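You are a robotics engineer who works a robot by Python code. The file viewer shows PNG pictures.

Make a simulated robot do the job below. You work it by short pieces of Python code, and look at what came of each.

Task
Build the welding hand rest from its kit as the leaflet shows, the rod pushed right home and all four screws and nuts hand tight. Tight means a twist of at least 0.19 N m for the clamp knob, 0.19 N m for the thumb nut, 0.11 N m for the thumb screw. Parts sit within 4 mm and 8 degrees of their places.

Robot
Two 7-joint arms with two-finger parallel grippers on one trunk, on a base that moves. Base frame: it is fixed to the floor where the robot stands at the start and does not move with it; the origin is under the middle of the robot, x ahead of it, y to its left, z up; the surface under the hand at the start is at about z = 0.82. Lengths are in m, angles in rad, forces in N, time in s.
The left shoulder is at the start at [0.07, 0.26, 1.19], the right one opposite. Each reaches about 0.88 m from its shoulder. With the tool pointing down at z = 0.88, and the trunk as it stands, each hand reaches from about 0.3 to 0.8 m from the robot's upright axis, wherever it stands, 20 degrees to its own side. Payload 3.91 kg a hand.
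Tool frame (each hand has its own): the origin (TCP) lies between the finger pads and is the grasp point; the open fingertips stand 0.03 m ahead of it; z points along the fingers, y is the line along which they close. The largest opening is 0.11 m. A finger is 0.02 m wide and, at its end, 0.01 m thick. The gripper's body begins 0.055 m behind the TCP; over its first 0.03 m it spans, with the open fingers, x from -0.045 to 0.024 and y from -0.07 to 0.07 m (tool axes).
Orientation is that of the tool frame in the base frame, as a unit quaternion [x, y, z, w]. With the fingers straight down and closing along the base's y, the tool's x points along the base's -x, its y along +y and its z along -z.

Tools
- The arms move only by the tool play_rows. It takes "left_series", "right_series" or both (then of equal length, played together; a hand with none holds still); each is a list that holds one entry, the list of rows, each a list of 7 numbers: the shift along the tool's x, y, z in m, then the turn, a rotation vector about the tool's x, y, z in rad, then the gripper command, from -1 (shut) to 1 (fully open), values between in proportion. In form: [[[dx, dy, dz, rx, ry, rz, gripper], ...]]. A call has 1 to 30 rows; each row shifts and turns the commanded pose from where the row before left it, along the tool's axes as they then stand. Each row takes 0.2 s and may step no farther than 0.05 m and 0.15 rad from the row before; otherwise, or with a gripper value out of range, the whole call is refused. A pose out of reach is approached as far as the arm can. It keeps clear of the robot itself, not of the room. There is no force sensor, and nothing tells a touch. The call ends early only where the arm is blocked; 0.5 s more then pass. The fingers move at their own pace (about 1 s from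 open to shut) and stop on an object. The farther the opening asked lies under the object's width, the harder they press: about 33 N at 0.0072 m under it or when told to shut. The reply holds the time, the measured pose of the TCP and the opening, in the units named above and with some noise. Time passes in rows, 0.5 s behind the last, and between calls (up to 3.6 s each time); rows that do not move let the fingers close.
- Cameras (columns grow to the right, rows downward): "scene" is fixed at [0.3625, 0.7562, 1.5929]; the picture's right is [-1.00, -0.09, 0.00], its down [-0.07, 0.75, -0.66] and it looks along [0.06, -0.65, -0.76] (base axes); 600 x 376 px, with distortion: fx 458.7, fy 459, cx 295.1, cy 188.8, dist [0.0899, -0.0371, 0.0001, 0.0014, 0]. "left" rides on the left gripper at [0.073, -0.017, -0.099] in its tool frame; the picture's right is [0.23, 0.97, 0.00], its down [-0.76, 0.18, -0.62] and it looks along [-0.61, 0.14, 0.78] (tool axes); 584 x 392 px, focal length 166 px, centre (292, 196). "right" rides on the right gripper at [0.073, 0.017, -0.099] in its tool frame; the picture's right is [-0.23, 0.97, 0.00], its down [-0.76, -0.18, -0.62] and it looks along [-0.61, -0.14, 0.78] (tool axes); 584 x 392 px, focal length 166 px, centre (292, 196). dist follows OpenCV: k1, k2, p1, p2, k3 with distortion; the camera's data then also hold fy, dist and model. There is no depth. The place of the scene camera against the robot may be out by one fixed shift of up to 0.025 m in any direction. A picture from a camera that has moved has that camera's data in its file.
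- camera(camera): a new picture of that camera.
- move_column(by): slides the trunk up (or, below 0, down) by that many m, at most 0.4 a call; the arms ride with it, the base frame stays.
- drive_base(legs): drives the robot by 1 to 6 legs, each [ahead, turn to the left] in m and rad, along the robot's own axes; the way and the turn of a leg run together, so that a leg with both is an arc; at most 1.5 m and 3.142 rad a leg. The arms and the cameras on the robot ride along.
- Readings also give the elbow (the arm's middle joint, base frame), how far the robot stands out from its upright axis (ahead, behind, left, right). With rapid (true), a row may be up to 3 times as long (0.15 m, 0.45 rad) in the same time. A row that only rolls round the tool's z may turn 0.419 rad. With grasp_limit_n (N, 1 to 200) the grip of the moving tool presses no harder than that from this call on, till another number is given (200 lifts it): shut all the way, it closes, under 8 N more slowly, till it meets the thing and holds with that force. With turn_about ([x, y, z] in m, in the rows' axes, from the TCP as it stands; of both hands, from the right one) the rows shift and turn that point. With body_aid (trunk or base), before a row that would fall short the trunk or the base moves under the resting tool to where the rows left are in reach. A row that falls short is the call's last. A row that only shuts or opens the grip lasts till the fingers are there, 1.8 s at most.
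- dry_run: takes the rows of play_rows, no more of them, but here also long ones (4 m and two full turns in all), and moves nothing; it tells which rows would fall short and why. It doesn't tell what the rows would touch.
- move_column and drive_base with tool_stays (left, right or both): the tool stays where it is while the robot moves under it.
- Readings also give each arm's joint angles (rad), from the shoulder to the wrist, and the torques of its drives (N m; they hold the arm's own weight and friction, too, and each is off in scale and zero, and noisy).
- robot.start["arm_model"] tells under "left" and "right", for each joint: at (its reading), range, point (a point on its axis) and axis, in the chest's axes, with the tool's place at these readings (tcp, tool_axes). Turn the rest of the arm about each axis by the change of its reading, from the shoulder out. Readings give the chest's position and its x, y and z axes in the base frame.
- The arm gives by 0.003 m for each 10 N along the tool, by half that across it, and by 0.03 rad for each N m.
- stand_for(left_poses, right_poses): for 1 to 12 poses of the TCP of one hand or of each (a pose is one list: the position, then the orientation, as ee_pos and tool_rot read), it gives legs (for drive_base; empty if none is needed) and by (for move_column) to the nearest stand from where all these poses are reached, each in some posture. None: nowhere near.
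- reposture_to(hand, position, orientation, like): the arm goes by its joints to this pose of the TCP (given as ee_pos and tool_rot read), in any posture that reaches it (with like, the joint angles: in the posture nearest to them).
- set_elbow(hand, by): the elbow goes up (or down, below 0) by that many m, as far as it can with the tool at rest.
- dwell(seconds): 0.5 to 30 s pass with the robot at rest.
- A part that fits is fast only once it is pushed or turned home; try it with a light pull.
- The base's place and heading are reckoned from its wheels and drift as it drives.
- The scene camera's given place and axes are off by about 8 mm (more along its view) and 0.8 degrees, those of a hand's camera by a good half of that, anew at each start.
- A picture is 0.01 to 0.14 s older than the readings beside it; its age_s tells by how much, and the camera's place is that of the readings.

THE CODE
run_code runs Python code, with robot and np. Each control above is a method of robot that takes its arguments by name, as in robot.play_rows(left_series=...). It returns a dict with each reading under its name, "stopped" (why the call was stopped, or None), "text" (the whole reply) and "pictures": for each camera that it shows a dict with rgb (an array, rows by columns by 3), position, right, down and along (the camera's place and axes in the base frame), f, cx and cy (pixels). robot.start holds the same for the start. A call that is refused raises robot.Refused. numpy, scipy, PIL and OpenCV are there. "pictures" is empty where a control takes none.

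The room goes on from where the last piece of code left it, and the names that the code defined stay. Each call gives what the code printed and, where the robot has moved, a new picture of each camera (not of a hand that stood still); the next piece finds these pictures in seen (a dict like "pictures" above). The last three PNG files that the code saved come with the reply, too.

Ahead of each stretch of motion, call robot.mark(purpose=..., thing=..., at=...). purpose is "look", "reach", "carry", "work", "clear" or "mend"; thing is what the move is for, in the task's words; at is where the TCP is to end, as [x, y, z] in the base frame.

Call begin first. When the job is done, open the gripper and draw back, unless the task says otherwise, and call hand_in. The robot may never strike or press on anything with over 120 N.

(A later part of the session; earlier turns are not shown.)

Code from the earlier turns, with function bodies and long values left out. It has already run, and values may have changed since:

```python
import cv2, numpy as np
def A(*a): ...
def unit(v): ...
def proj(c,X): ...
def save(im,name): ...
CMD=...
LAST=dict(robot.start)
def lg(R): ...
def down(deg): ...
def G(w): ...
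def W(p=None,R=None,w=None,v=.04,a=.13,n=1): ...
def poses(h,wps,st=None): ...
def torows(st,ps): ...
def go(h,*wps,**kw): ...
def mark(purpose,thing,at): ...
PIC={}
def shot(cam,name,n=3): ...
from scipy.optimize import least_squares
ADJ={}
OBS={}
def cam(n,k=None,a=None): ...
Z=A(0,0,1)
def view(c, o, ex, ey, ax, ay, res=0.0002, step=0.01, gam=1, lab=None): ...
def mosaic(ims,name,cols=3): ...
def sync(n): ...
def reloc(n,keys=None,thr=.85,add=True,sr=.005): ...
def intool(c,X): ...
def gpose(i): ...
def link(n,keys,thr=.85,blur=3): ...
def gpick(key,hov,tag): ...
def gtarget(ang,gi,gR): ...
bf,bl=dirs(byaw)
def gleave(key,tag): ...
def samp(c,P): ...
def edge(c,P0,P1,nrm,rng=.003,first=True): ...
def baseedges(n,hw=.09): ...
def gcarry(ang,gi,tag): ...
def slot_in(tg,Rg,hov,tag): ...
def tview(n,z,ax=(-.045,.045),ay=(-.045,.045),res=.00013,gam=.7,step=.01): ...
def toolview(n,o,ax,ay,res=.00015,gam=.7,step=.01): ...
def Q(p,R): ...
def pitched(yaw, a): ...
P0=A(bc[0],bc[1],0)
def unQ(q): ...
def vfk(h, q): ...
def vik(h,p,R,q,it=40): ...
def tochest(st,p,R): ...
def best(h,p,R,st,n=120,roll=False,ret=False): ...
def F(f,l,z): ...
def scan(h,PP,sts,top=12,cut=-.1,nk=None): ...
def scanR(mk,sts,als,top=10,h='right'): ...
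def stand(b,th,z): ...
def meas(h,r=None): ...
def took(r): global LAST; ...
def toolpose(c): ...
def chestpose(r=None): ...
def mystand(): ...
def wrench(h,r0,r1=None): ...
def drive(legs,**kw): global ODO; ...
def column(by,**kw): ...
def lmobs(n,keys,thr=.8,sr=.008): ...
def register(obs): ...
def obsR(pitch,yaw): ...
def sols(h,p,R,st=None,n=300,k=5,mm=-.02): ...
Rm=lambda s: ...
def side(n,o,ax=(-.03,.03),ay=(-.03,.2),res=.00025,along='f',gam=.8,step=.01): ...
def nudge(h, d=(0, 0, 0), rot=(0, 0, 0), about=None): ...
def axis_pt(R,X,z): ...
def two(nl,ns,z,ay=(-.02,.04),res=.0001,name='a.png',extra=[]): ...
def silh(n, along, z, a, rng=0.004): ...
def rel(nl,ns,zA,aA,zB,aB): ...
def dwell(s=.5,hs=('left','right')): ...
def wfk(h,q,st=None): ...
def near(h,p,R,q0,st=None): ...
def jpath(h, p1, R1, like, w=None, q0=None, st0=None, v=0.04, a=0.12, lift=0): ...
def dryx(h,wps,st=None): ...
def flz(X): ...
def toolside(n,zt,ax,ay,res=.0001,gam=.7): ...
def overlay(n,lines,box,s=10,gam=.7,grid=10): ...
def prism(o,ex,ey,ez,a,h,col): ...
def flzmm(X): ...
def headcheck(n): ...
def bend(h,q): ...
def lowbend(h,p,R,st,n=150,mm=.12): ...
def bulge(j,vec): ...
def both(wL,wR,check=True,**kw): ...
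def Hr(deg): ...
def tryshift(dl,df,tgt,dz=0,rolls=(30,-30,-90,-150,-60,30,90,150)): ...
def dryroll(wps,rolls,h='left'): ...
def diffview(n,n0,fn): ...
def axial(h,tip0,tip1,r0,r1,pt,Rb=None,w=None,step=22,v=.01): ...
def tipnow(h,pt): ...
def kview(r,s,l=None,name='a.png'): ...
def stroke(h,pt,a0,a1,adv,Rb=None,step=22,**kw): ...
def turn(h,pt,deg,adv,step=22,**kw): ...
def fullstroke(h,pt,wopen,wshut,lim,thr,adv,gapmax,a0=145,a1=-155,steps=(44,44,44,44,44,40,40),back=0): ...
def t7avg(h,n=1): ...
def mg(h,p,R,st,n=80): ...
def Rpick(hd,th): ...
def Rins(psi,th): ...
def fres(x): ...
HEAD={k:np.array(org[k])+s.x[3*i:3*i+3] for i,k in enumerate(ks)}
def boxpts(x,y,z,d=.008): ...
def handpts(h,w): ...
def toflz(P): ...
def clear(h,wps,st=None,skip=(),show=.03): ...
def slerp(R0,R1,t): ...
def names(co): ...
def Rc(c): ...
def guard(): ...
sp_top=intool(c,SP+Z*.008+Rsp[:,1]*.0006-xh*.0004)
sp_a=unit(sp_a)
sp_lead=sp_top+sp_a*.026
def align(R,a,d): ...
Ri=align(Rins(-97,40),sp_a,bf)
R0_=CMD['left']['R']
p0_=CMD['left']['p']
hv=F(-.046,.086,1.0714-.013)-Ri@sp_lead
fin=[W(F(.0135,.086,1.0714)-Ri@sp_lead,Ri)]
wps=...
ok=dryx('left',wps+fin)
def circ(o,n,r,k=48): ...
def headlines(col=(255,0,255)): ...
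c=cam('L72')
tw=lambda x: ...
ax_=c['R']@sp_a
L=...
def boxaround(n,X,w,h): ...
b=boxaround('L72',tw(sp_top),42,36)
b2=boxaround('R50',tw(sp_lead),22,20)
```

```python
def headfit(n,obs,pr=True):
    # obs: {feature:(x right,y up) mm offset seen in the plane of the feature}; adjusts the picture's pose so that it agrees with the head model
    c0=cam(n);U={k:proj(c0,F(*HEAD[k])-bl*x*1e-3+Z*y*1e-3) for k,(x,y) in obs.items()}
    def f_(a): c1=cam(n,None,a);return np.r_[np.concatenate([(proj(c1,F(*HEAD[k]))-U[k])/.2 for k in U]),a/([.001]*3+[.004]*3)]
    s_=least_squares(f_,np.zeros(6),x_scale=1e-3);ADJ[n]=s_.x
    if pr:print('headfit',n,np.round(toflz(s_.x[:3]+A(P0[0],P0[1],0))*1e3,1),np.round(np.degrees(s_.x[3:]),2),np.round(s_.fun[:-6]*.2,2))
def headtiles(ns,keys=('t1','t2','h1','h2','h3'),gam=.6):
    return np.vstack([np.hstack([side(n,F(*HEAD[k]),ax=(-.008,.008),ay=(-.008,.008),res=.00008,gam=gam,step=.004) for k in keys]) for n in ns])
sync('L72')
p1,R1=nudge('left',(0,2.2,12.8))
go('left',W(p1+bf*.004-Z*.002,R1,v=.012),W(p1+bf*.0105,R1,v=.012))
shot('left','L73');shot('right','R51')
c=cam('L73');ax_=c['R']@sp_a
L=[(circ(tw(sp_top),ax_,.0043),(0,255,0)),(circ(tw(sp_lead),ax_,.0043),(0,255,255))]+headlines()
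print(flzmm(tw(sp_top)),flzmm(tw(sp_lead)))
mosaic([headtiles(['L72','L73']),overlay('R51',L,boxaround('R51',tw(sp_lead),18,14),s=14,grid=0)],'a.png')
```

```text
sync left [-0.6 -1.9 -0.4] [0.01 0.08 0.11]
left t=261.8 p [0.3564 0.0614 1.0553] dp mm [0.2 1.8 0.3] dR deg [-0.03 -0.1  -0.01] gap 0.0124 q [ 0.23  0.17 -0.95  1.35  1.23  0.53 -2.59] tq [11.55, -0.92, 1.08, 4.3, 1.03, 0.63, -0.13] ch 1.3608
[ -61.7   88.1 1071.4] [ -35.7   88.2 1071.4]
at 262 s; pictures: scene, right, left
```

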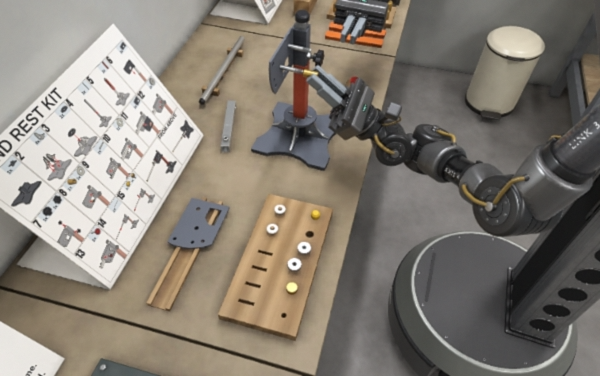

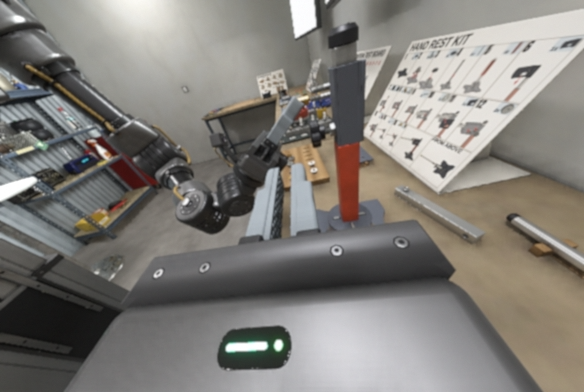

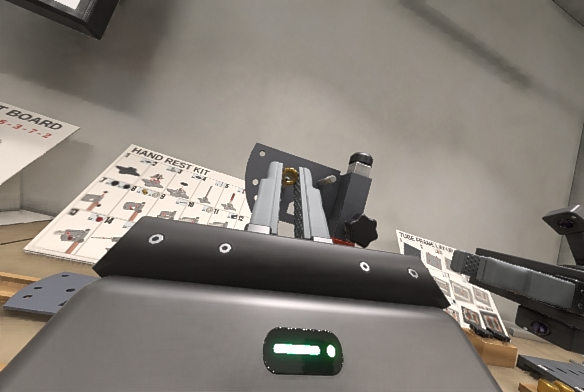

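View /workdir/runs/start0/a.png

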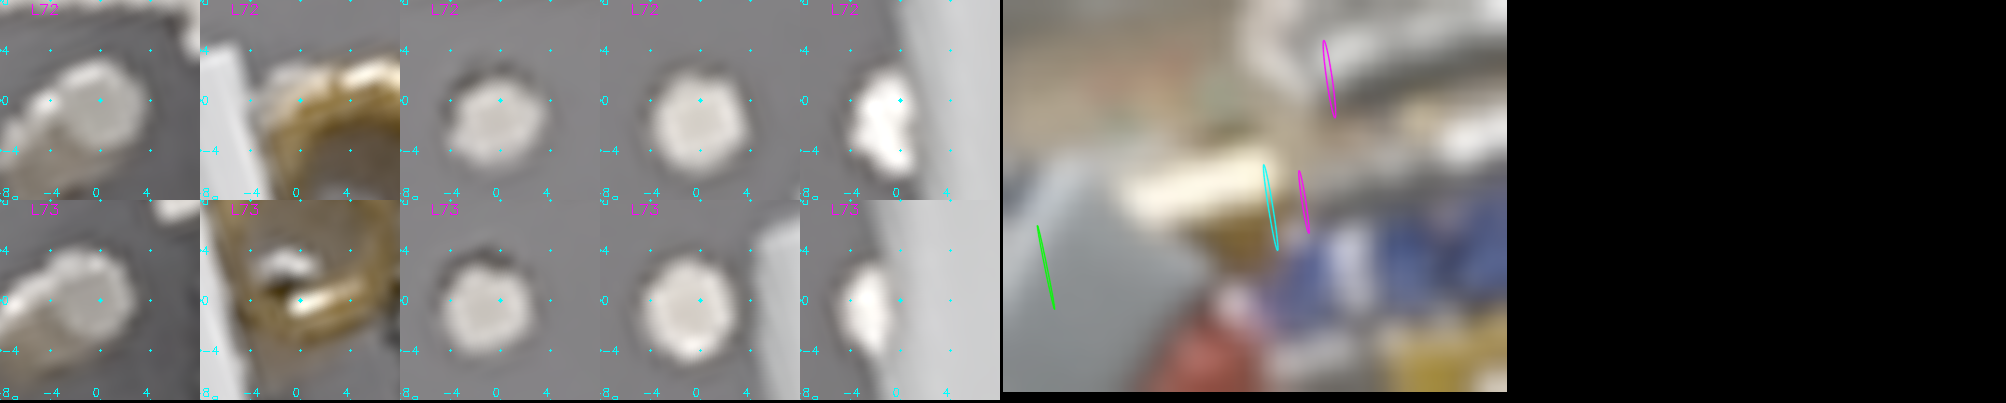

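```python
headfit('L73',{'t1':(-.5,0),'h1':(-1,-.6),'h2':(-.9,-.8)})
c=cam('L73');print(flzmm(tw(sp_lead)))
sync('L73');p1,R1=nudge('left',(2,-1.7,0))
go('left',W(p1,R1,v=.012))
r0=dict(LAST)
shot('left','L74');shot('right','R52')
c=cam('L74');ax_=c['R']@sp_a
print(flzmm(tw(sp_top)),flzmm(tw(sp_lead)))
mosaic([headtiles(['L73','L74'])],'a.png')
```

```text
headfit L73 [ 0.8 -0.7  0.4] [ 0.18 -0.18 -0.04] [-0.08  0.1   0.04 -0.04  0.09 -0.1 ]
[ -34.9   87.4 1071.8]
sync left [1. 1. 1.] [ 0.19 -0.2  -0.01]
left t=262.3 p [0.3567 0.0593 1.0542] dp mm [-2.   0.9 -1.8] dR deg [-0.22  0.1  -0.  ] gap 0.0124 q [ 0.23  0.16 -0.95  1.34  1.23  0.54 -2.59] tq [11.65, -2.07, 1.3, 4.66, 0.93, 0.5, -0.26] ch 1.3608
[ -60.3   85.9 1070.2] [ -34.3   86.  1070.2]
at 262 s; pictures: scene, right, a.png
```

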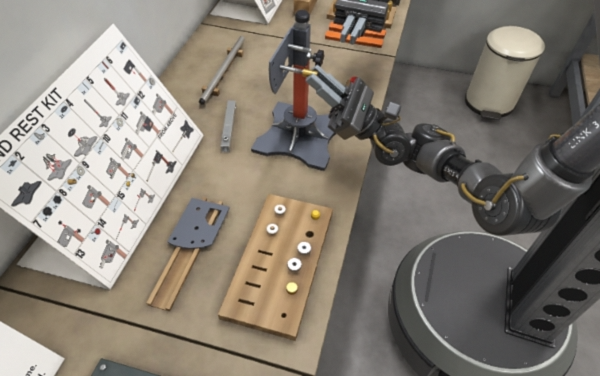

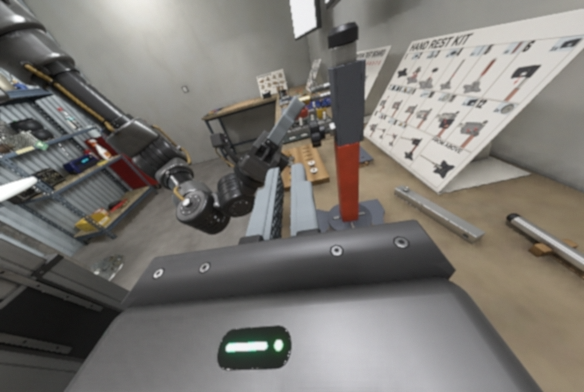

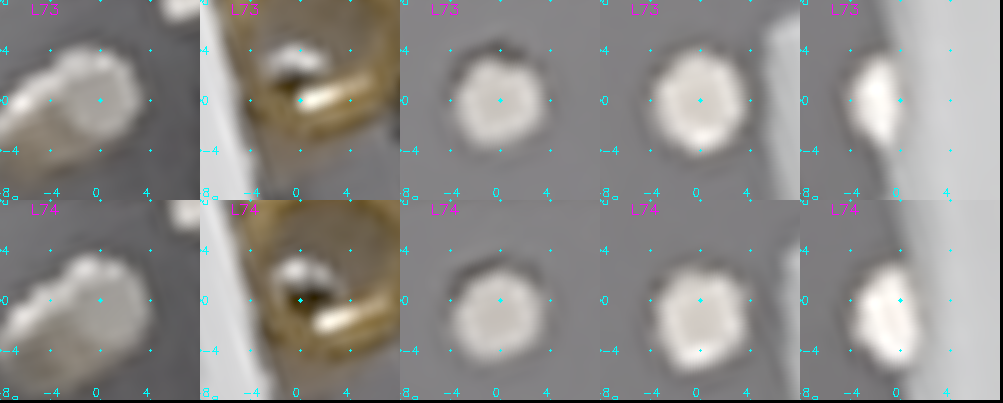

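```python
p1,R1=nudge('left',(9,-.3,.1))
go('left',W(p1,R1,v=.003))
wrench('left',r0)
shot('left','L75');shot('right','R53')
c=cam('L75');ax_=c['R']@sp_a
print(flzmm(tw(sp_top)),flzmm(tw(sp_lead)))
L=[(circ(tw(sp_top),ax_,.0043),(0,255,0)),(circ(tw(sp_lead),ax_,.0043),(0,255,255))]+headlines()
save(np.vstack([headtiles(['L74','L75']),cv2.resize(overlay('R53',L,boxaround('R53',tw(sp_lead),30,12),s=14,grid=0),(1000,400))]),'a.png')
```

```text
left t=263.4 p [0.3678 0.0573 1.0558] dp mm [ 0.4  1.4 -0.3] dR deg [-0.19  0.35 -0.02] gap 0.0124 q [ 0.25  0.15 -0.94  1.31  1.22  0.53 -2.58] tq [12.54, -1.92, 1.71, 5.25, 0.99, 0.65, -0.25] ch 1.3608
applied F(f,l,z) [0.5 0.4 1.7] M [ 0.02  0.01 -0.05]
[ -49.4   86.5 1072.4] [ -23.4   86.5 1072.3]
at 263 s; pictures: scene, right, left, a.png
```

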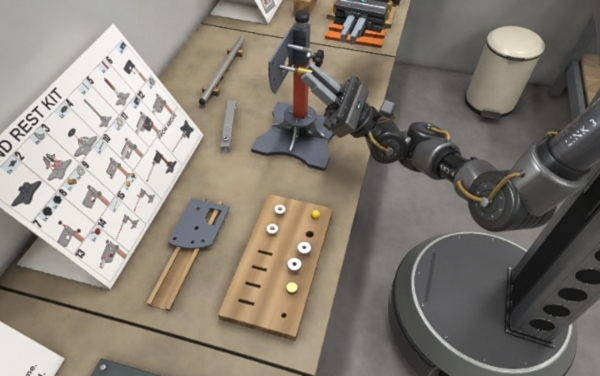

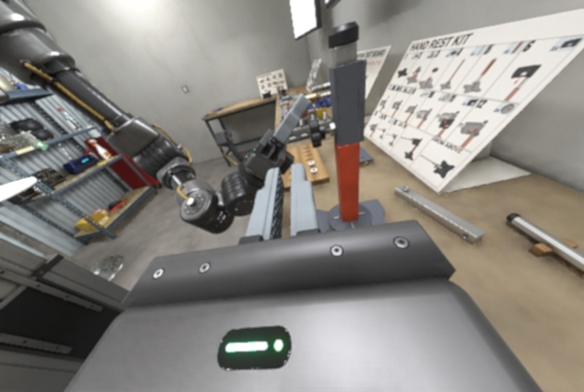

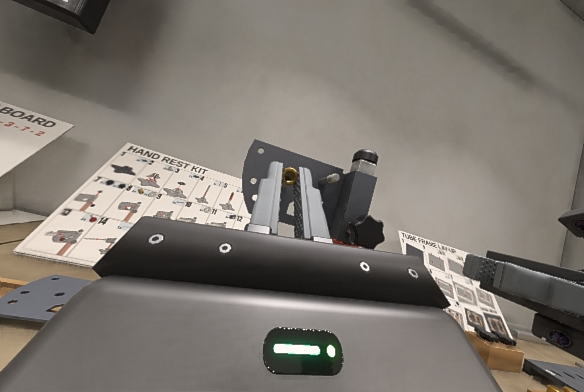

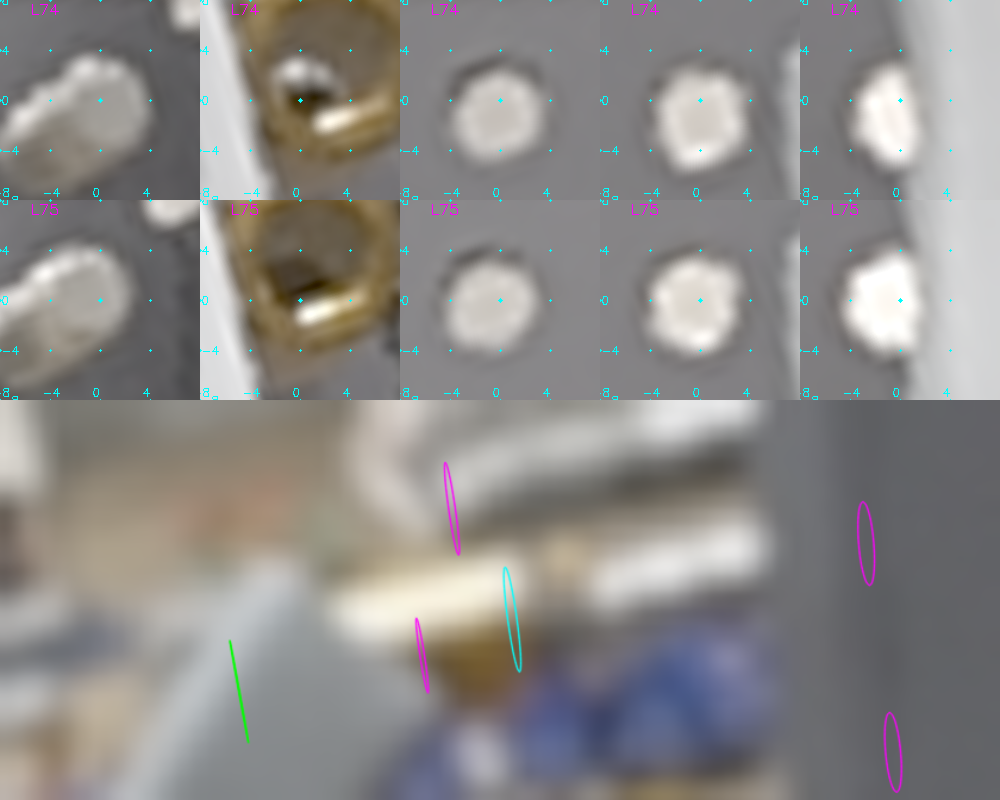

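```python
print(flzmm(CMD['left']['p']+CMD['left']['R']@sp_lead))
p1,R1=nudge('left',(36.3,0,-.3))
go('left',W(p1-bf*.005,R1,v=.01),W(p1,R1,v=.003))
wrench('left',r0)
shot('left','L76');shot('scene','S39')
c=cam('L76')
print(flzmm(tw(sp_top)),flzmm(tw(sp_lead)))
save(np.vstack([headtiles(['L75','L76']),side('S39',F(0,.086,1.0714),(-.05,.05),(-.02,.02),.0001,'l',step=.005)]),'a.png')
```

```text
[ -23.9   85.4 1071.9]
left t=264.8 p [0.4028 0.0471 1.0541] dp mm [ 0.2 -0.1 -1.7] dR deg [-0.16  0.25  0.08] gap 0.0124 q [ 0.32  0.09 -0.88  1.17  1.18  0.56 -2.52] tq [13.11, -2.31, 1.4, 4.65, 0.96, 0.57, -0.17] ch 1.3608
applied F(f,l,z) [ 1.7 -0.   1.2] M [-0.06 -0.09 -0.05]
[ -13.6   85.3 1070.6] [  12.4   85.3 1070.6]
at 265 s; pictures: scene, right, left, a.png
```

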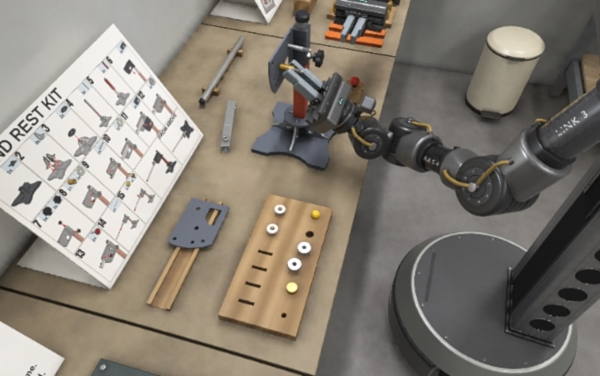

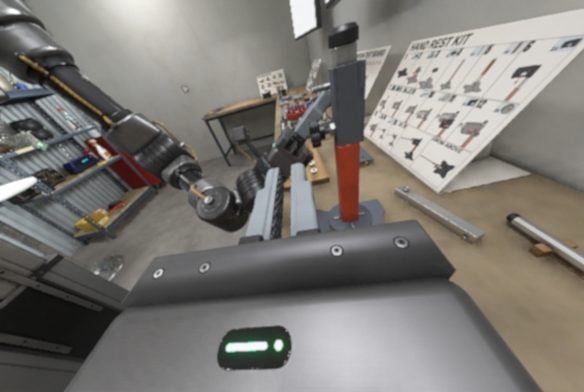

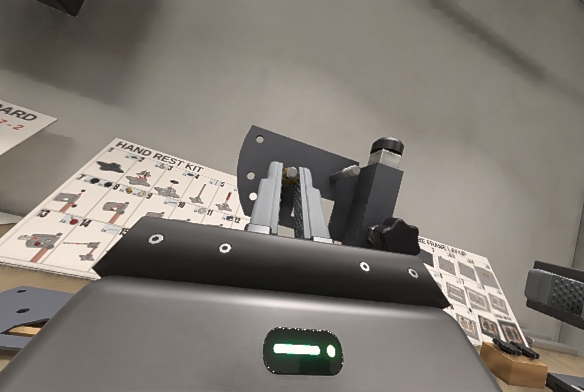

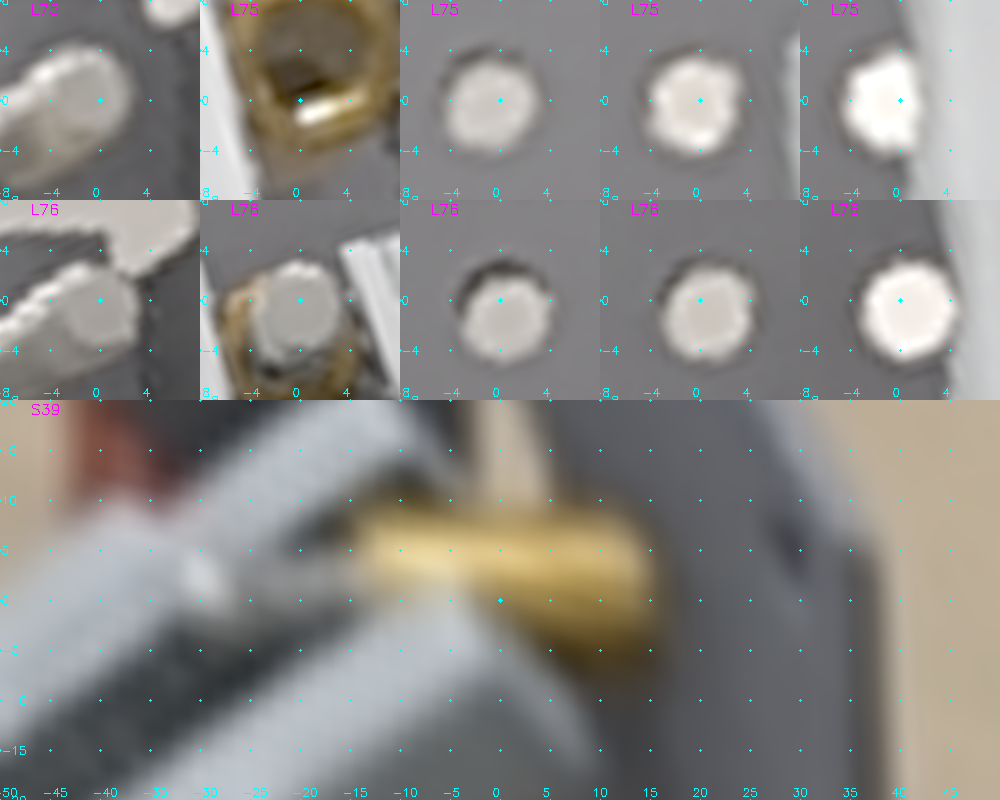

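```python
WP=A(.4246,.2088,.851)
R0_=CMD['left']['R'];p0_=CMD['left']['p']
for yaw in [200,225,256]:
    Rw=down(yaw);hv=WP+Z*.057
    wps=[W(w=.026,n=1),W(p0_-R0_[:,2]*.03,R0_,v=.03),W(F(-.08,.14,1.0),slerp(R0_,Rw,.25),w=.03),W(F(-.065,.22,.95),slerp(R0_,Rw,.75),w=.036),W(hv,Rw,w=.036)]
    back=[W(WP+Z*.027,Rw),W(WP+Z*.06,Rw),W(F(-.085,.2,1.0),slerp(Rw,Hr(90),.55)),W(F(-.085,.09,1.075),Hr(90)),W(F(-.07,.0413,1.088),Hr(90))]
    print(yaw,np.degrees(np.linalg.norm(lg(R0_.T@Rw))),np.degrees(np.linalg.norm(lg(Hr(90).T@Rw))));clear('left',wps+back);dryx('left',wps+back)
    sols('left',WP+Z*.027,Rw,k=4,mm=.1)
```

```text
200 130.77107599712727 102.7752619162505
40 rows; {'finger-plate': (7, 0), 'finger-stud1': (15, 39), 'finger-stud2': (8, 0), 'body-post': (20, 0), 'body-knob': (16, 0), 'wrist-table': (26, 1), 'finger-table': (28, 21), 'finger-tray': (10, 21), 'finger-post': (28, 39), 'finger-knob': (13, 39)}
20 left hand would fall short: row 14, 15, 16, 17, 18, 19, 20 (row 14: the arm would meet the robot's body; short by 0.013 m and 0.122 rad; another posture of the arm reaches the last pose; with body_aid the robot looks for a place from which the rows are in reach)
  m 0.23 [ 0.46  0.06  0.11  1.31  0.04 -1.77 -2.72] elbow z 1.04
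  m 0.20 [ 1.12  0.56 -1.45  1.07 -1.27 -0.27 -0.54] elbow z 1.22
  m 0.42 [ 1.31  0.54 -1.91  1.15 -1.05 -0.02 -0.34] elbow z 1.26
  m 0.50 [ 1.36  0.52 -2.05  1.18 -0.97  0.04 -0.27] elbow z 1.28
  m 0.13 [ 1.5   0.44 -2.44  1.24 -0.69  0.19 -0.06] elbow z 1.31
225 133.9178991327489 94.1211974382022
38 rows; {'finger-plate': (7, 0), 'finger-stud1': (15, 37), 'finger-stud2': (8, 0), 'body-post': (20, 0), 'body-knob': (16, 0), 'wrist-table': (26, 1), 'finger-table': (28, 21), 'finger-tray': (10, 21), 'finger-post': (28, 37), 'finger-knob': (13, 37)}
19 left hand would fall short: row 8, 15, 16, 17, 18, 19 (row 8: joint 5, 7 at its end (1 is at the shoulder); short by 0.014 m and 0.192 rad; another posture of the arm reaches the last pose; with body_aid the robot looks for a place from which the rows are in reach)
  m 0.23 [ 0.46  0.06  0.14  1.31 -0.03 -1.77 -2.24] elbow z 1.04
  m 0.15 [ 1.07  0.55 -1.34  1.04 -1.32 -0.34 -0.15] elbow z 1.21
  m 0.35 [ 1.26  0.55 -1.79  1.13 -1.11 -0.08  0.04] elbow z 1.25
  m 0.51 [ 1.37  0.52 -2.06  1.18 -0.96  0.05  0.17] elbow z 1.28
  m 0.15 [ 1.5   0.44 -2.41  1.24 -0.71  0.19  0.37] elbow z 1.31
256 140.89317295274356 90.00004363322023
39 rows; {'finger-plate': (7, 0), 'finger-stud1': (15, 38), 'finger-stud2': (8, 0), 'body-post': (20, 0), 'body-knob': (16, 0), 'wrist-table': (26, 1), 'finger-table': (28, 22), 'finger-tray': (10, 22), 'finger-post': (28, 38), 'finger-knob': (13, 38)}
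20 left hand would fall short: row 8, 9, 10, 11, 12, 13, 14, 15 (row 8: joint 5, 7 at its end (1 is at the shoulder); short by 0.017 m and 0.227 rad; another posture of the arm reaches the last pose; with body_aid the robot looks for a place from which the rows are in reach)
  m 0.23 [ 0.46  0.06  0.13  1.31 -0.01 -1.77 -1.71] elbow z 1.04
  m 0.12 [ 1.04  0.54 -1.25  1.03 -1.35 -0.39  0.36] elbow z 1.20
  m 0.35 [ 1.25  0.55 -1.78  1.13 -1.12 -0.09  0.58] elbow z 1.25
  m 0.51 [ 1.36  0.52 -2.06  1.18 -0.96  0.05  0.71] elbow z 1.28
  m 0.10 [ 1.51  0.43 -2.46  1.25 -0.67  0.2   0.94] elbow z 1.32
at 265 s; pictures: scene
```

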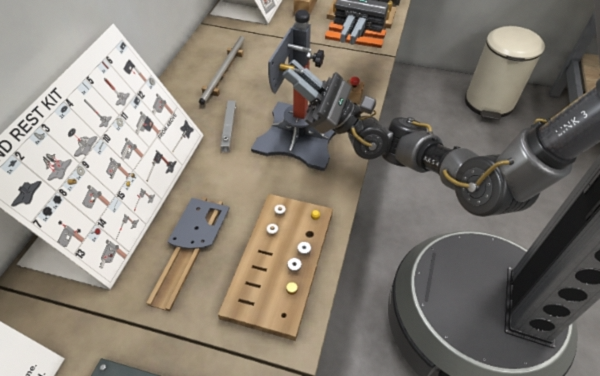

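```python
def endst(h,wps,st=None):
    p,R,g=poses(h,wps,st)[-1];return dict(p=p,R=R,g=g)
def dryfull(h,wps):
    ps=poses(h,wps)
    if len(ps)>30:
        idx=np.unique(np.round(np.linspace(0,len(ps)-1,30)).astype(int));ps=[ps[i] for i in idx]
    t=robot.dry_run(**{h+'_series':[torows(CMD[h],ps)]})['text'];print('  dry',len(ps),t[:330]);return 'every row' in t
def showp(wps): print(' '.join(str(np.round(flzmm(k['p'])).astype(int)) for k in wps if k.get('p') is not None))
w0=[W(w=.026,n=1),W(p0_-bf*.035-Z*.005,R0_,v=.03)]
for yaw,like in [(256,[.46,.06,.13,1.31,0,-1.77,-1.71]),(225,[.46,.06,.13,1.31,0,-1.77,-2.24]),(200,[1.36,.52,-2.05,1.18,-.97,.04,-.27]),(230,[1.36,.52,-2.05,1.18,-.97,.04,.2]),(256,[1.36,.52,-2.05,1.18,-.97,.04,.7])]:
    Rw=down(yaw);hv=WP+Z*.057
    j,q1=jpath('left',hv,Rw,like,w=.036,st0=endst('left',w0))
    g_=[W(WP+Z*.027,Rw),W(WP+Z*.06,Rw)]
    j2,q2=jpath('left',F(-.08,.055,1.085),Hr(90),[.22,.28,-.79,1.89,.8,-.44,-1.52],q0=q1,st0=endst('left',g_))
    print(yaw,np.round(q1,2),np.round(q2,2));showp(j[::2]);showp(j2[::2]);clear('left',w0+j+g_+j2);dryfull('left',w0+j+g_);dryfull('left',w0+j+g_+j2)
```

```text
256 [ 0.47  0.06  0.13  1.39 -0.   -1.86 -1.71] [ 0.12  0.21 -0.86  2.06  0.94 -0.43 -1.75]
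[ -35   98 1042] [   4  124 1023] [  35  149 1000] [ 57 170 976] [ 70 186 952] [ 73 199 930] [ 67 210 912] [ 52 218 900] [ 28 226 895] [ -4 235 897] [-41 246 908]
[-27 240 914] [ -3 223 926] [ 14 199 945] [ 20 168 970] [  12  132 1000] [ -11   96 1032] [ -53   65 1068]
40 rows; {'finger-plate': (0, 4), 'finger-stud1': (9, 38), 'finger-stud2': (0, 3), 'body-post': (19, 5), 'body-knob': (16, 0), 'body-stud2': (0, 33), 'body-plate': (0, 9), 'wrist-plate': (19, 14), 'finger-tray': (10, 24), 'finger-table': (28, 24), 'wrist-stud2': (25, 33), 'body-stud1': (12, 35), 'finger-knob': (27, 39)}
  dry 26 every row is in reach
  dry 30 every row is in reach
225 [ 0.47  0.06  0.13  1.39 -0.01 -1.86 -2.25] [ 0.12  0.21 -0.86  2.06  0.94 -0.43 -1.75]
[ -32  100 1041] [   8  127 1021] [ 40 152 996] [ 61 173 970] [ 72 190 946] [ 72 203 924] [ 63 212 907] [ 43 221 897] [ 15 229 895] [-21 240 901]
[-27 240 914] [ -3 224 926] [ 14 200 944] [ 20 171 968] [ 14 136 996] [  -5  103 1026] [ -37   74 1056] [ -80   55 1085]
40 rows; {'finger-plate': (0, 4), 'finger-stud1': (6, 38), 'finger-stud2': (0, 3), 'body-post': (20, 4), 'body-knob': (16, 0), 'body-plate': (0, 9), 'body-stud2': (0, 31), 'wrist-plate': (18, 13), 'finger-tray': (10, 23), 'finger-table': (28, 23), 'wrist-stud2': (24, 32), 'body-stud1': (3, 35), 'finger-knob': (27, 39)}
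  dry 25 every row is in reach
  dry 30 every row is in reach
200 [ 1.42  0.55 -2.03  1.26 -1.02  0.04 -0.24] [ 0.12  0.21 -0.86  2.06  0.94 -0.43 -1.75]
[ -45   63 1056] [ -25   26 1064] [ -12  -11 1067] [  -4  -48 1067] [   0  -80 1060] [  -2 -107 1046] [  -6 -124 1027] [ -12 -130 1002] [ -18 -122  973] [ -22 -102  945] [-25 -67 918] [-27 -22 898] [-28  32 885] [-30  89 881] [-33 155 886] [-38 219 900]
[-43 207 897] [-51 130 879] [-65  51 874] [-80 -22 885] [-94 -90 912] [-103 -142  954] [-104 -170 1002] [ -96 -170 1051] [ -83 -145 1086] [ -71  -99 1106] [ -66  -41 1108] [ -72   22 1096]
61 rows; {'finger-plate': (0, 6), 'finger-stud1': (0, 3), 'finger-stud2': (0, 3), 'body-post': (0, 7), 'body-knob': (0, 8), 'finger-post': (0, 4), 'finger-knob': (0, 4), 'body-plate': (0, 11), 'cam-knob': (0, 11), 'cam-stud2': (15, 12), 'cam-post': (0, 13), 'cam-stud1': (0, 11), 'wrist-post': (0, 19), 'wrist-knob': (0, 15), 'cam-plate': (0, 15), 'body-disc': (0, 21), 'wrist-stud2': (7, 24), 'finger-disc': (0, 24), 'wrist-plate': (13, 29), 'finger-foot': (3, 41), 'finger-table': (15, 41), 'finger-tray': (10, 35)}
  dry 30 every row is in reach
  dry 30 every row is in reach
230 [ 1.41  0.56 -2.02  1.25 -1.02  0.03  0.28] [ 0.12  0.21 -0.86  2.06  0.94 -0.43 -1.75]
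[ -47   67 1055] [ -28   33 1062] [ -15    0 1066] [  -5  -35 1067] [   0  -66 1063] [   0  -92 1054] [  -2 -114 1039] [  -6 -126 1019] [ -12 -128  993] [ -17 -119  968] [-21 -97 941] [-24 -66 918] [-26 -25 900] [-27  24 887] [-29  75 881] [-31 135 883] [-35 192 893] [-41 246 908]
[-43 208 897] [-49 142 881] [-61  67 874] [-74  -2 881] [-88 -67 901] [ -98 -121  934] [-103 -158  978] [ -99 -172 1028] [ -88 -160 1070] [ -76 -124 1098] [ -67  -69 1109] [ -68  -10 1104] [ -80   55 1085]
65 rows; {'finger-plate': (0, 6), 'finger-stud1': (0, 3), 'finger-stud2': (0, 3), 'body-post': (0, 8), 'body-knob': (0, 8), 'finger-post': (0, 5), 'finger-knob': (0, 4), 'body-plate': (5, 11), 'cam-stud2': (10, 12), 'cam-knob': (0, 12), 'cam-stud1': (0, 12), 'cam-post': (0, 13), 'wrist-knob': (0, 15), 'cam-plate': (0, 15), 'wrist-post': (0, 21), 'body-disc': (0, 25), 'wrist-stud2': (8, 26), 'finger-disc': (0, 26), 'wrist-plate': (13, 31), 'finger-foot': (3, 44), 'finger-table': (15, 44), 'finger-tray': (10, 38), 'cam-disc': (30, 48)}
  dry 30 every row is in reach
  dry 30 every row is in reach
256 [ 1.42  0.56 -2.03  1.26 -1.02  0.04  0.73] [ 0.12  0.21 -0.86  2.06  0.94 -0.43 -1.75]
[ -47   67 1055] [ -30   36 1062] [ -16    2 1066] [  -7  -30 1068] [  -2  -59 1065] [   0  -87 1057] [  -2 -108 1045] [  -5 -123 1028] [ -10 -130 1006] [ -16 -126  982] [ -20 -113  958] [-24 -88 933] [-26 -54 912] [-27 -14 896] [-28  32 885] [-30  84 881] [-32 140 884] [-35 192 893] [-41 246 908]
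[-42 213 899] [-49 147 882] [-59  82 874] [-72  16 877] [-85 -48 893] [ -96 -104  921] [-103 -146  960] [-103 -170 1005] [ -95 -170 1051] [ -83 -145 1086] [ -71  -99 1106] [ -66  -41 1108] [ -73   26 1095]
68 rows; {'finger-plate': (0, 6), 'finger-stud1': (0, 3), 'finger-stud2': (0, 3), 'body-post': (0, 8), 'body-knob': (0, 8), 'finger-post': (0, 5), 'finger-knob': (0, 4), 'body-plate': (2, 27), 'cam-stud2': (5, 11), 'cam-knob': (0, 12), 'cam-post': (0, 13), 'cam-stud1': (0, 13), 'wrist-knob': (0, 16), 'cam-plate': (0, 15), 'wrist-post': (0, 22), 'body-disc': (0, 26), 'wrist-stud2': (7, 28), 'finger-disc': (0, 27), 'cam-disc': (23, 51), 'wrist-plate': (12, 33), 'finger-foot': (4, 47), 'finger-table': (16, 47), 'finger-tray': (10, 40)}
  dry 30 every row is in reach
  dry 30 every row is in reach
at 265 s; pictures: scene
```

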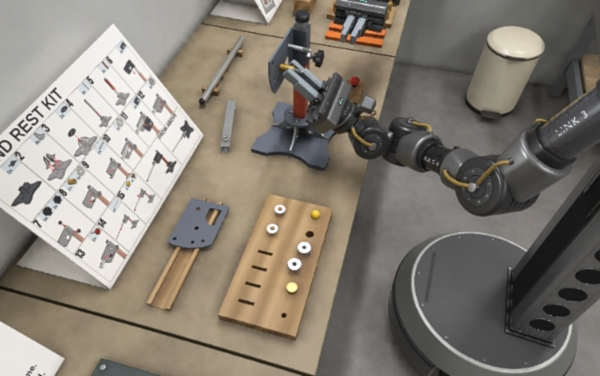

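```python
from scipy.interpolate import PchipInterpolator
def reroute(j,p0,via,w=None):
    # keeps the orientations of the waypoints j, positions along a smooth curve through via=[(fraction,point),...]
    s_=[0]+[a for a,b in via]+[1];P=np.array([p0]+[b for a,b in via]+[j[-1]['p']]);f_=PchipInterpolator(s_,P);n=len(j)
    return [dict(k,p=f_((i+1)/n)) for i,k in enumerate(j)]
w0=[W(w=.026,n=1),W(p0_-bf*.04+Z*.0,R0_,v=.03)]
e0=endst('left',w0)
for yaw in [256,240]:
    Rw=down(yaw);hv=WP+Z*.052
    j,q1=jpath('left',hv,Rw,[.46,.06,.13,1.31,0,-1.77,-1.71-(256-yaw)*.0175],w=.036,st0=e0,v=.2,a=.135)
    j=reroute(j,e0['p'],[(.2,F(-.07,.13,1.035)),(.5,F(-.05,.2,.98)),(.8,F(-.04,.24,.925))])
    g_=[W(WP+Z*.027,Rw),W(WP+Z*.05,Rw)];e1=endst('left',g_)
    j2,q2=jpath('left',F(-.08,.05,1.085),Hr(90),[.22,.28,-.79,1.89,.8,-.44,-1.52],q0=q1,st0=e1,v=.2,a=.125)
    j2=reroute(j2,e1['p'],[(.3,F(-.05,.215,.955)),(.65,F(-.075,.135,1.03))])
    print(yaw);clear('left',w0+j+g_+j2);dryfull('left',w0+j+g_);dryfull('left',w0+j+g_+j2)
```

```text
256
37 rows; {'finger-plate': (7, 0), 'finger-stud1': (19, 1), 'finger-stud2': (4, 3), 'body-post': (20, 0), 'body-knob': (16, 0), 'finger-table': (28, 22), 'finger-tray': (10, 22), 'finger-knob': (23, 36)}
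  dry 24 every row is in reach
  dry 30 every row is in reach
240
37 rows; {'finger-plate': (7, 0), 'finger-stud1': (19, 1), 'finger-stud2': (4, 3), 'body-post': (20, 0), 'body-knob': (16, 0), 'finger-table': (28, 21), 'finger-tray': (10, 21), 'finger-knob': (23, 36)}
  dry 23 every row is in reach
  dry 30 every row is in reach
at 265 s; pictures: scene
```

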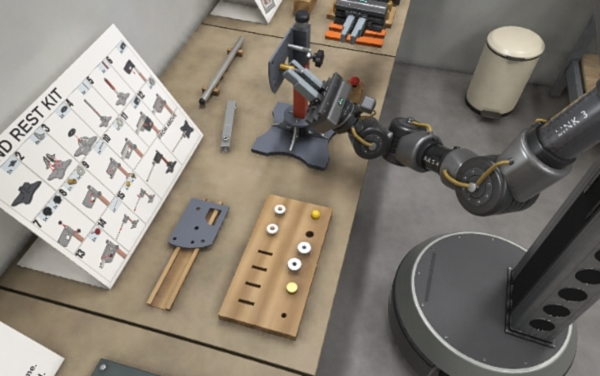

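```python
w0=[W(w=.026,n=1),W(p0_-bf*.048-Z*.002,R0_,v=.03)]
e0=endst('left',w0);Rw=down(250);hv=WP+Z*.052
j,q1=jpath('left',hv,Rw,[.46,.06,.13,1.31,0,-1.77,-1.8],w=.036,st0=e0,v=.2,a=.135)
j=reroute(j,e0['p'],[(.2,F(-.074,.125,1.035)),(.5,F(-.055,.2,.98)),(.8,F(-.042,.24,.925))])
clear('left',w0+j)
if dryfull('left',w0+j):
    mark('clear','brass spacer',e0['p']);go('left',*w0,quiet=True,grasp_limit_n=200)
    mark('reach','first washer',WP+Z*.027);go('left',*j)
    shot('left','L77');shot('scene','S40')
    mosaic([view('L77',WP,-bl,bf,(-.025,.025),(-.025,.025),.0001,.005),view('S40',WP,-bl,bf,(-.025,.025),(-.025,.025),.0001,.005),side('S40',F(0,.086,1.0714),(-.04,.03),(-.025,.025),.0001,'l',step=.005)],'a.png');print(flzmm(cam('L77')['position']))
```

```text
22 rows; {'finger-plate': (7, 0), 'finger-stud1': (19, 0), 'finger-stud2': (8, 0), 'body-post': (20, 0), 'body-knob': (16, 0)}
  dry 22 every row is in reach
left t=270.7 p [0.4231 0.2087 0.9008] dp mm [-1.5 -0.1 -2.2] dR deg [-0.64  0.11 -0.16] gap 0.0364 q [ 0.48  0.11 -0.07  1.35  0.52 -1.86 -2.18] tq [17.62, 2.06, -0.73, 6.05, 0.34, -0.17, -0.06] ch 1.3609
[-47.7 321.4 996.2]
at 271 s; pictures: scene, right, left
```

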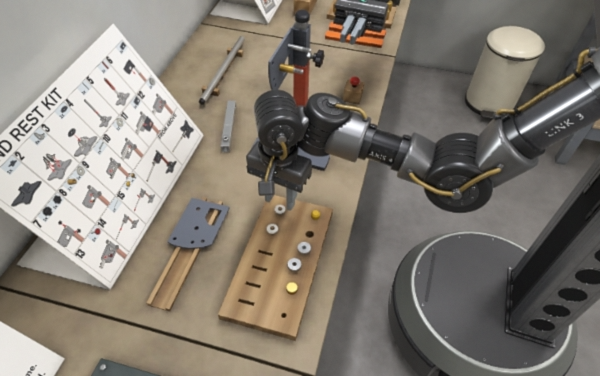

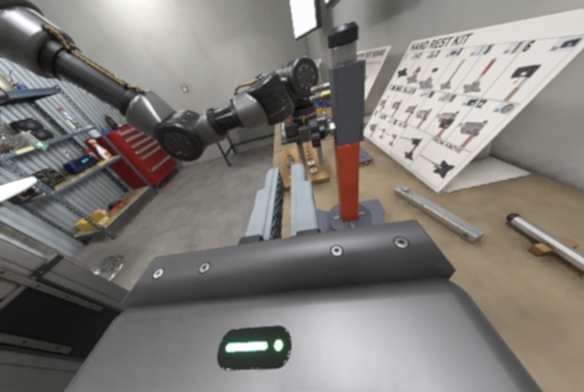

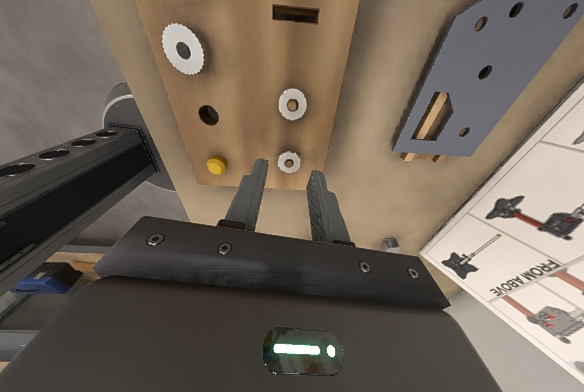

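```python
WP2=A(.4336,.2578,.851)
mosaic([view('L77',WP,-bl,bf,(-.02,.02),(-.02,.02),.0001,.005),view('L77',WP2,-bl,bf,(-.02,.02),(-.02,.02),.0001,.005),view('S40',WP,-bl,bf,(-.02,.02),(-.02,.02),.0001,.005)],'a.png')
save(side('S40',F(0,.086,1.0714),(-.04,.03),(-.025,.025),.0001,'l',step=.005),'b.png')
print([k for k in PIC if k[0]=='L'][-60:]);print({k:list(OBS[k]) for k in OBS if k[0] in 'WN'})
```

```text
['L19', 'L20', 'L21', 'L22', 'L23', 'L24', 'L25', 'L26', 'L27', 'L28', 'L29', 'L30', 'L31', 'L32', 'L33', 'L34', 'L35', 'L36', 'L37', 'L38', 'L39', 'L40', 'L41', 'L42', 'L43', 'L44', 'L45', 'L46', 'L47', 'L48', 'L49', 'L50', 'L51', 'L52', 'L53', 'L54', 'L55', 'L56', 'L57', 'L58', 'L59', 'L60', 'L61', 'L62', 'L63', 'L64', 'L65', 'L66_0', 'L66_1', 'L67', 'L68', 'L69', 'L70', 'L71', 'L72', 'L73', 'L74', 'L75', 'L76', 'L77']
{'W1': ['L1', 'L0', 'S0', 'R0', 'L2', 'L3'], 'W2': ['L1', 'L0', 'S2', 'R0', 'L2', 'L3', 'L7'], 'N1': ['L1', 'S2', 'R0', 'L2', 'L3'], 'N2': ['L1', 'S2', 'R0', 'L2', 'L3', 'L7']}
at 271 s; pictures: a.png, b.png
```

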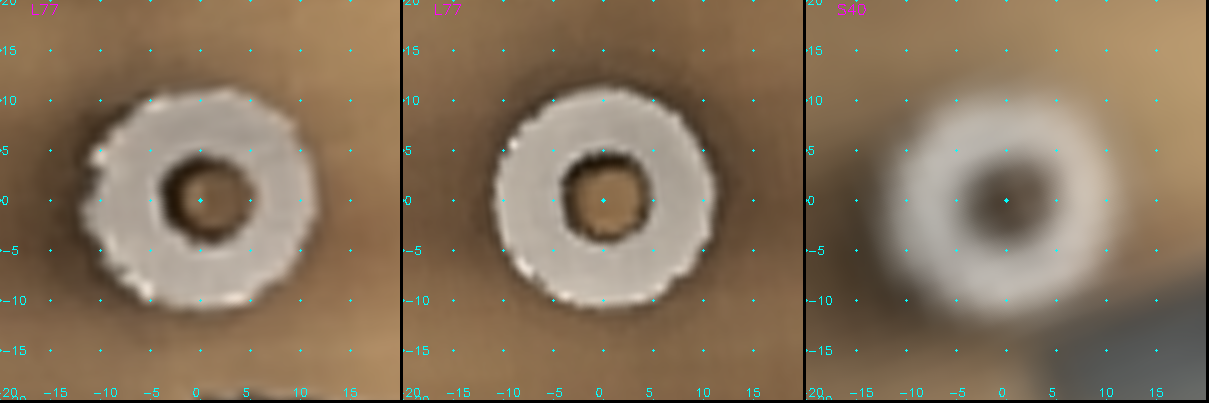

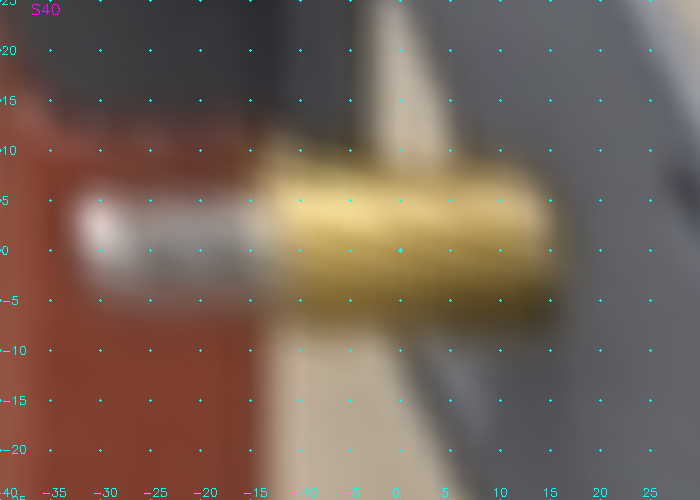

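```python
sync('L77')
wc=WP-bl*.0005
go('left',W(wc+Z*.034,Rw,w=.032,v=.02),W(wc+Z*.0255,Rw,w=.032,v=.01))
shot('left','L78');c=cam('L78')
mosaic([view('L78',WP,-bl,bf,(-.02,.02),(-.02,.02),.0001,.005),view('L78',WP2,-bl,bf,(-.02,.02),(-.02,.02),.0001,.005),tview('L78',.0245,(-.025,.025),(-.02,.02),.0001,step=.005)],'a.png');print(np.round(intool(c,wc)*1e3,1))
```

```text
sync left [-0.5 -0.8 -2.4] [-0.59  0.06 -0.2 ]
left t=271.5 p [0.4238 0.2083 0.8771] dp mm [-0.6  0.   0.6] dR deg [-0.04  0.25  0.26] gap 0.0325 q [ 0.48  0.09 -0.04  1.28  0.51 -1.78 -2.18] tq [16.86, 2.08, -0.46, 5.73, 0.41, -0.07, -0.23] ch 1.361
[ 0.4  0.1 25.5]
at 272 s; pictures: scene, left, a.png
```

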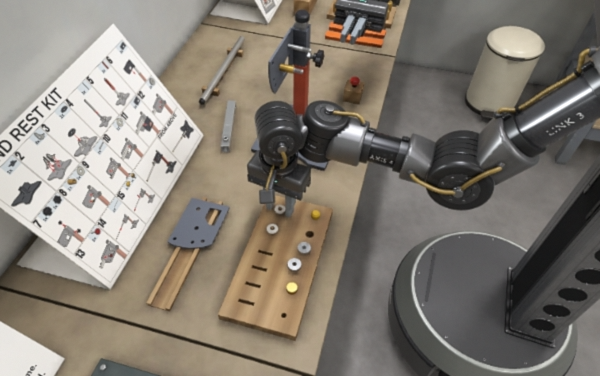

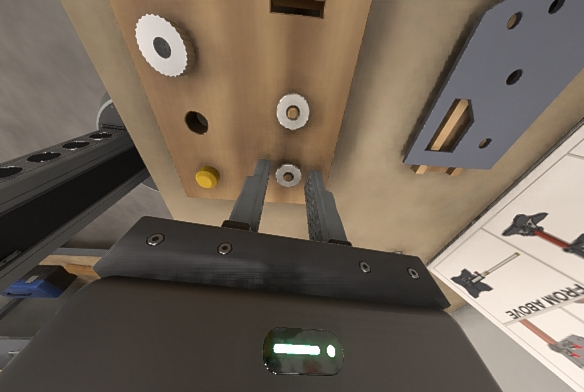

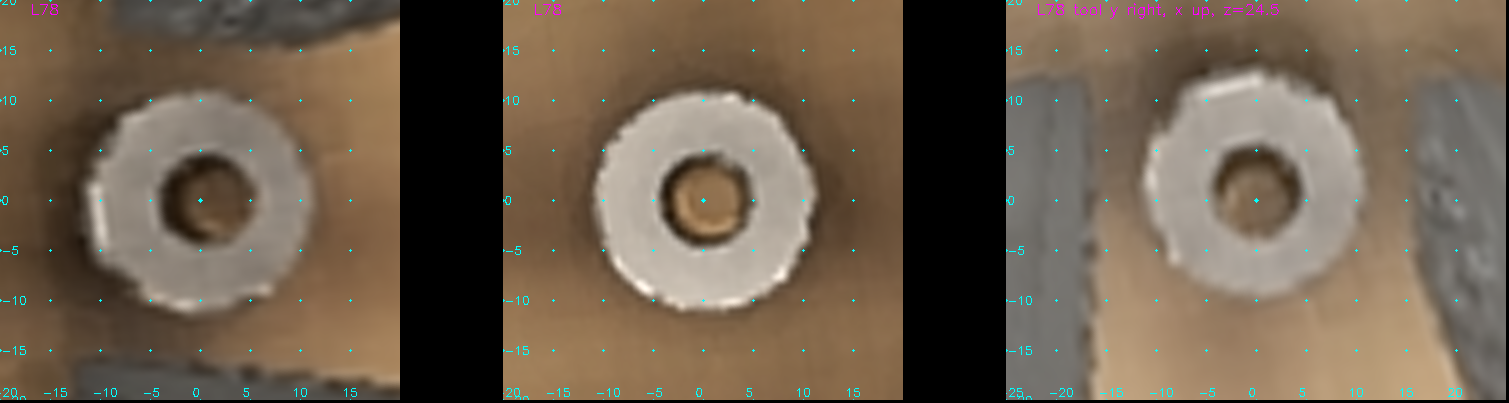

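```python
go('left',W(w=0.,n=1),grasp_limit_n=18)
shot('left','L79');c=cam('L79');wt=intool(c,wc+Z*.0005);print(np.round(wt*1e3,1))
g_=[W(CMD['left']['p']+Z*.012,CMD['left']['R'],v=.012),W(CMD['left']['p']+Z*.026,CMD['left']['R'])];e1=endst('left',g_)
hvW=F(-.072,.0413,1.0882)
j2,q2=jpath('left',hvW,Hr(90),[.22,.28,-.79,1.89,.8,-.44,-1.52],st0=e1,v=.2,a=.115)
j2=reroute(j2,e1['p'],[(.3,F(-.052,.215,.955)),(.6,F(-.08,.14,1.03)),(.87,F(-.085,.06,1.08))])
clear('left',g_+j2)
if LAST['left_finger_gap']>.019 and dryfull('left',g_+j2):
    mark('carry','first washer',F(-.0165,.0413,1.0882));go('left',*(g_+j2))
    shot('left','L80');shot('right','R54')
    save(np.vstack([headtiles(['L80']),np.hstack([tview('L79',.025,(-.025,.025),(-.02,.02),.0001,step=.005),tview('L80',.025,(-.025,.025),(-.02,.02),.0001,step=.005)]),side('R54',F(-.032,.0413,1.0882),(-.06,.04),(-.02,.02),.0001,'l',step=.005)]),'a.png')
```

```text
left t=272.7 p [0.4242 0.2081 0.8776] dp mm [-0.2 -0.3  1.1] dR deg [0.44 0.17 0.26] gap 0.0211 q [ 0.48  0.1  -0.05  1.27  0.51 -1.78 -2.18] tq [17.98, 1.69, -0.28, 5.09, 0.38, -0.09, -0.15] ch 1.3609
[ 0.2 -0.3 26.6]
17 rows; {'finger-tray': (20, 0), 'body-stud2': (29, 8), 'finger-stud2': (22, 13), 'finger-stud1': (9, 16), 'finger-knob': (21, 16)}
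  dry 17 every row is in reach
left t=276.8 p [0.3437 0.018  1.0891] dp mm [-1.4  0.1  0.9] dR deg [0.14 0.21 0.32] gap 0.021 q [ 1.52  0.18 -2.42  2.06 -0.4  -2.01  1.21] tq [19.19, -0.3, 3.6, -0.19, 0.65, -1.32, -0.27] ch 1.3577
at 277 s; pictures: scene, right, left, a.png
```

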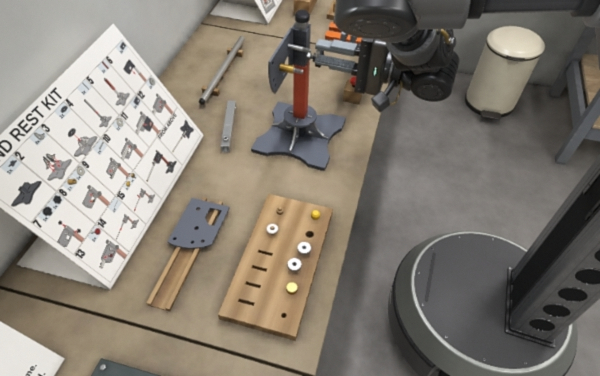

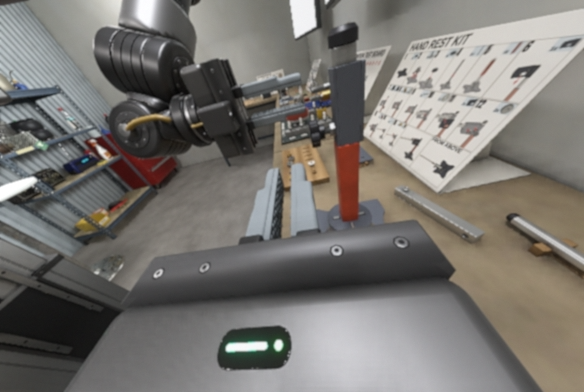

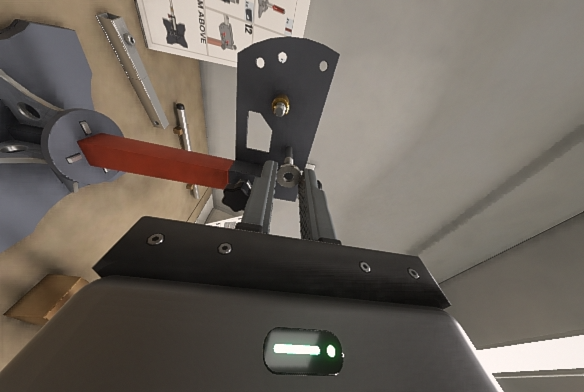

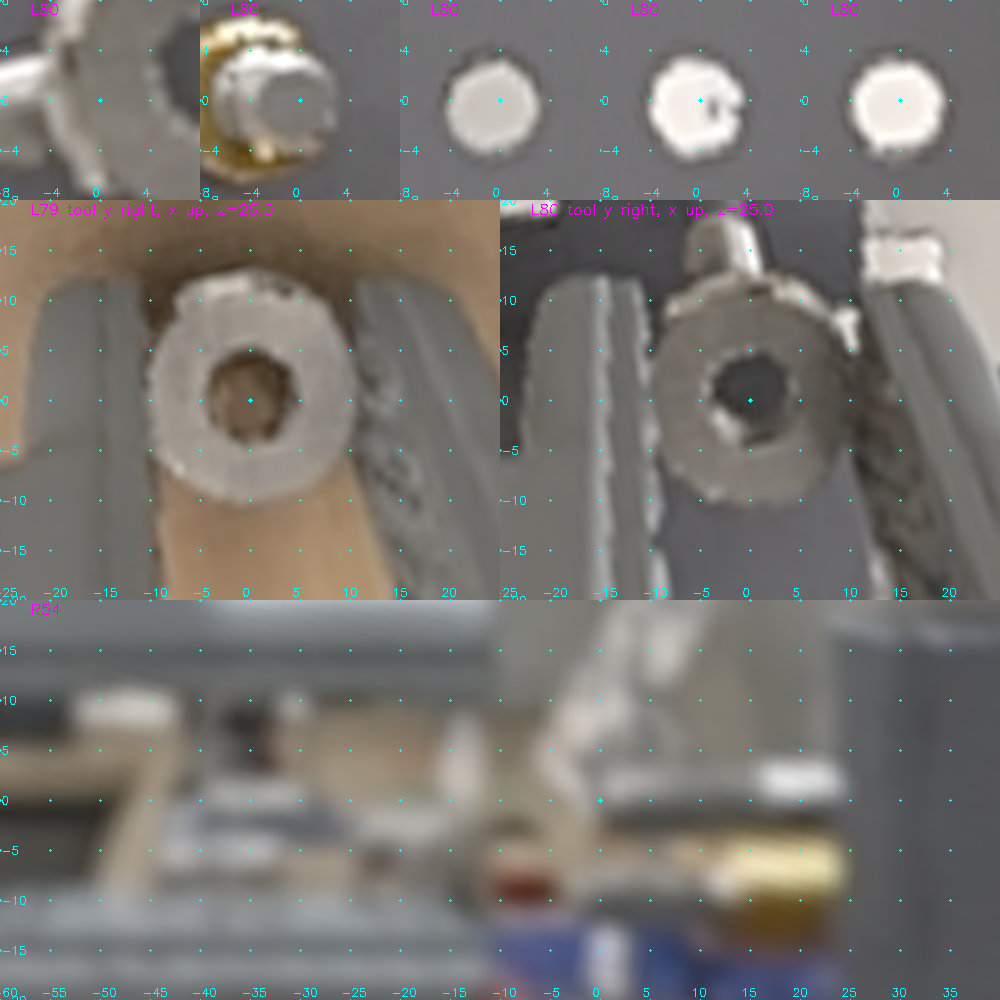

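```python
headfit('L80',{'t2':(0,-.5),'h1':(-.6,-.5),'h2':(-.4,-.6),'h3':(-.2,-.4)})
wt=A(.0005,0,.025);c=cam('L80');print(flzmm(tw(wt)),np.round(np.array([bf,bl,Z])@c['R'],3))
sync('L80')
dryfull('left',[W(F(-.0175,.0413,1.0882),Hr(90),v=.005)])
```

```text
headfit L80 [ 0.3 -0.1  0.3] [ 0.24  0.01 -0.21] [ 0.09 -0.12  0.03  0.16  0.05  0.1  -0.17 -0.13]
[ -47.6   41.7 1088.8] [[-0.003  0.006  1.   ]
 [ 1.    -0.005  0.003]
 [ 0.005  1.    -0.006]]
sync left [-0.6 -0.   0.7] [0.36 0.25 0.16]
  dry 12 every row is in reach
at 277 s; pictures: scene
```

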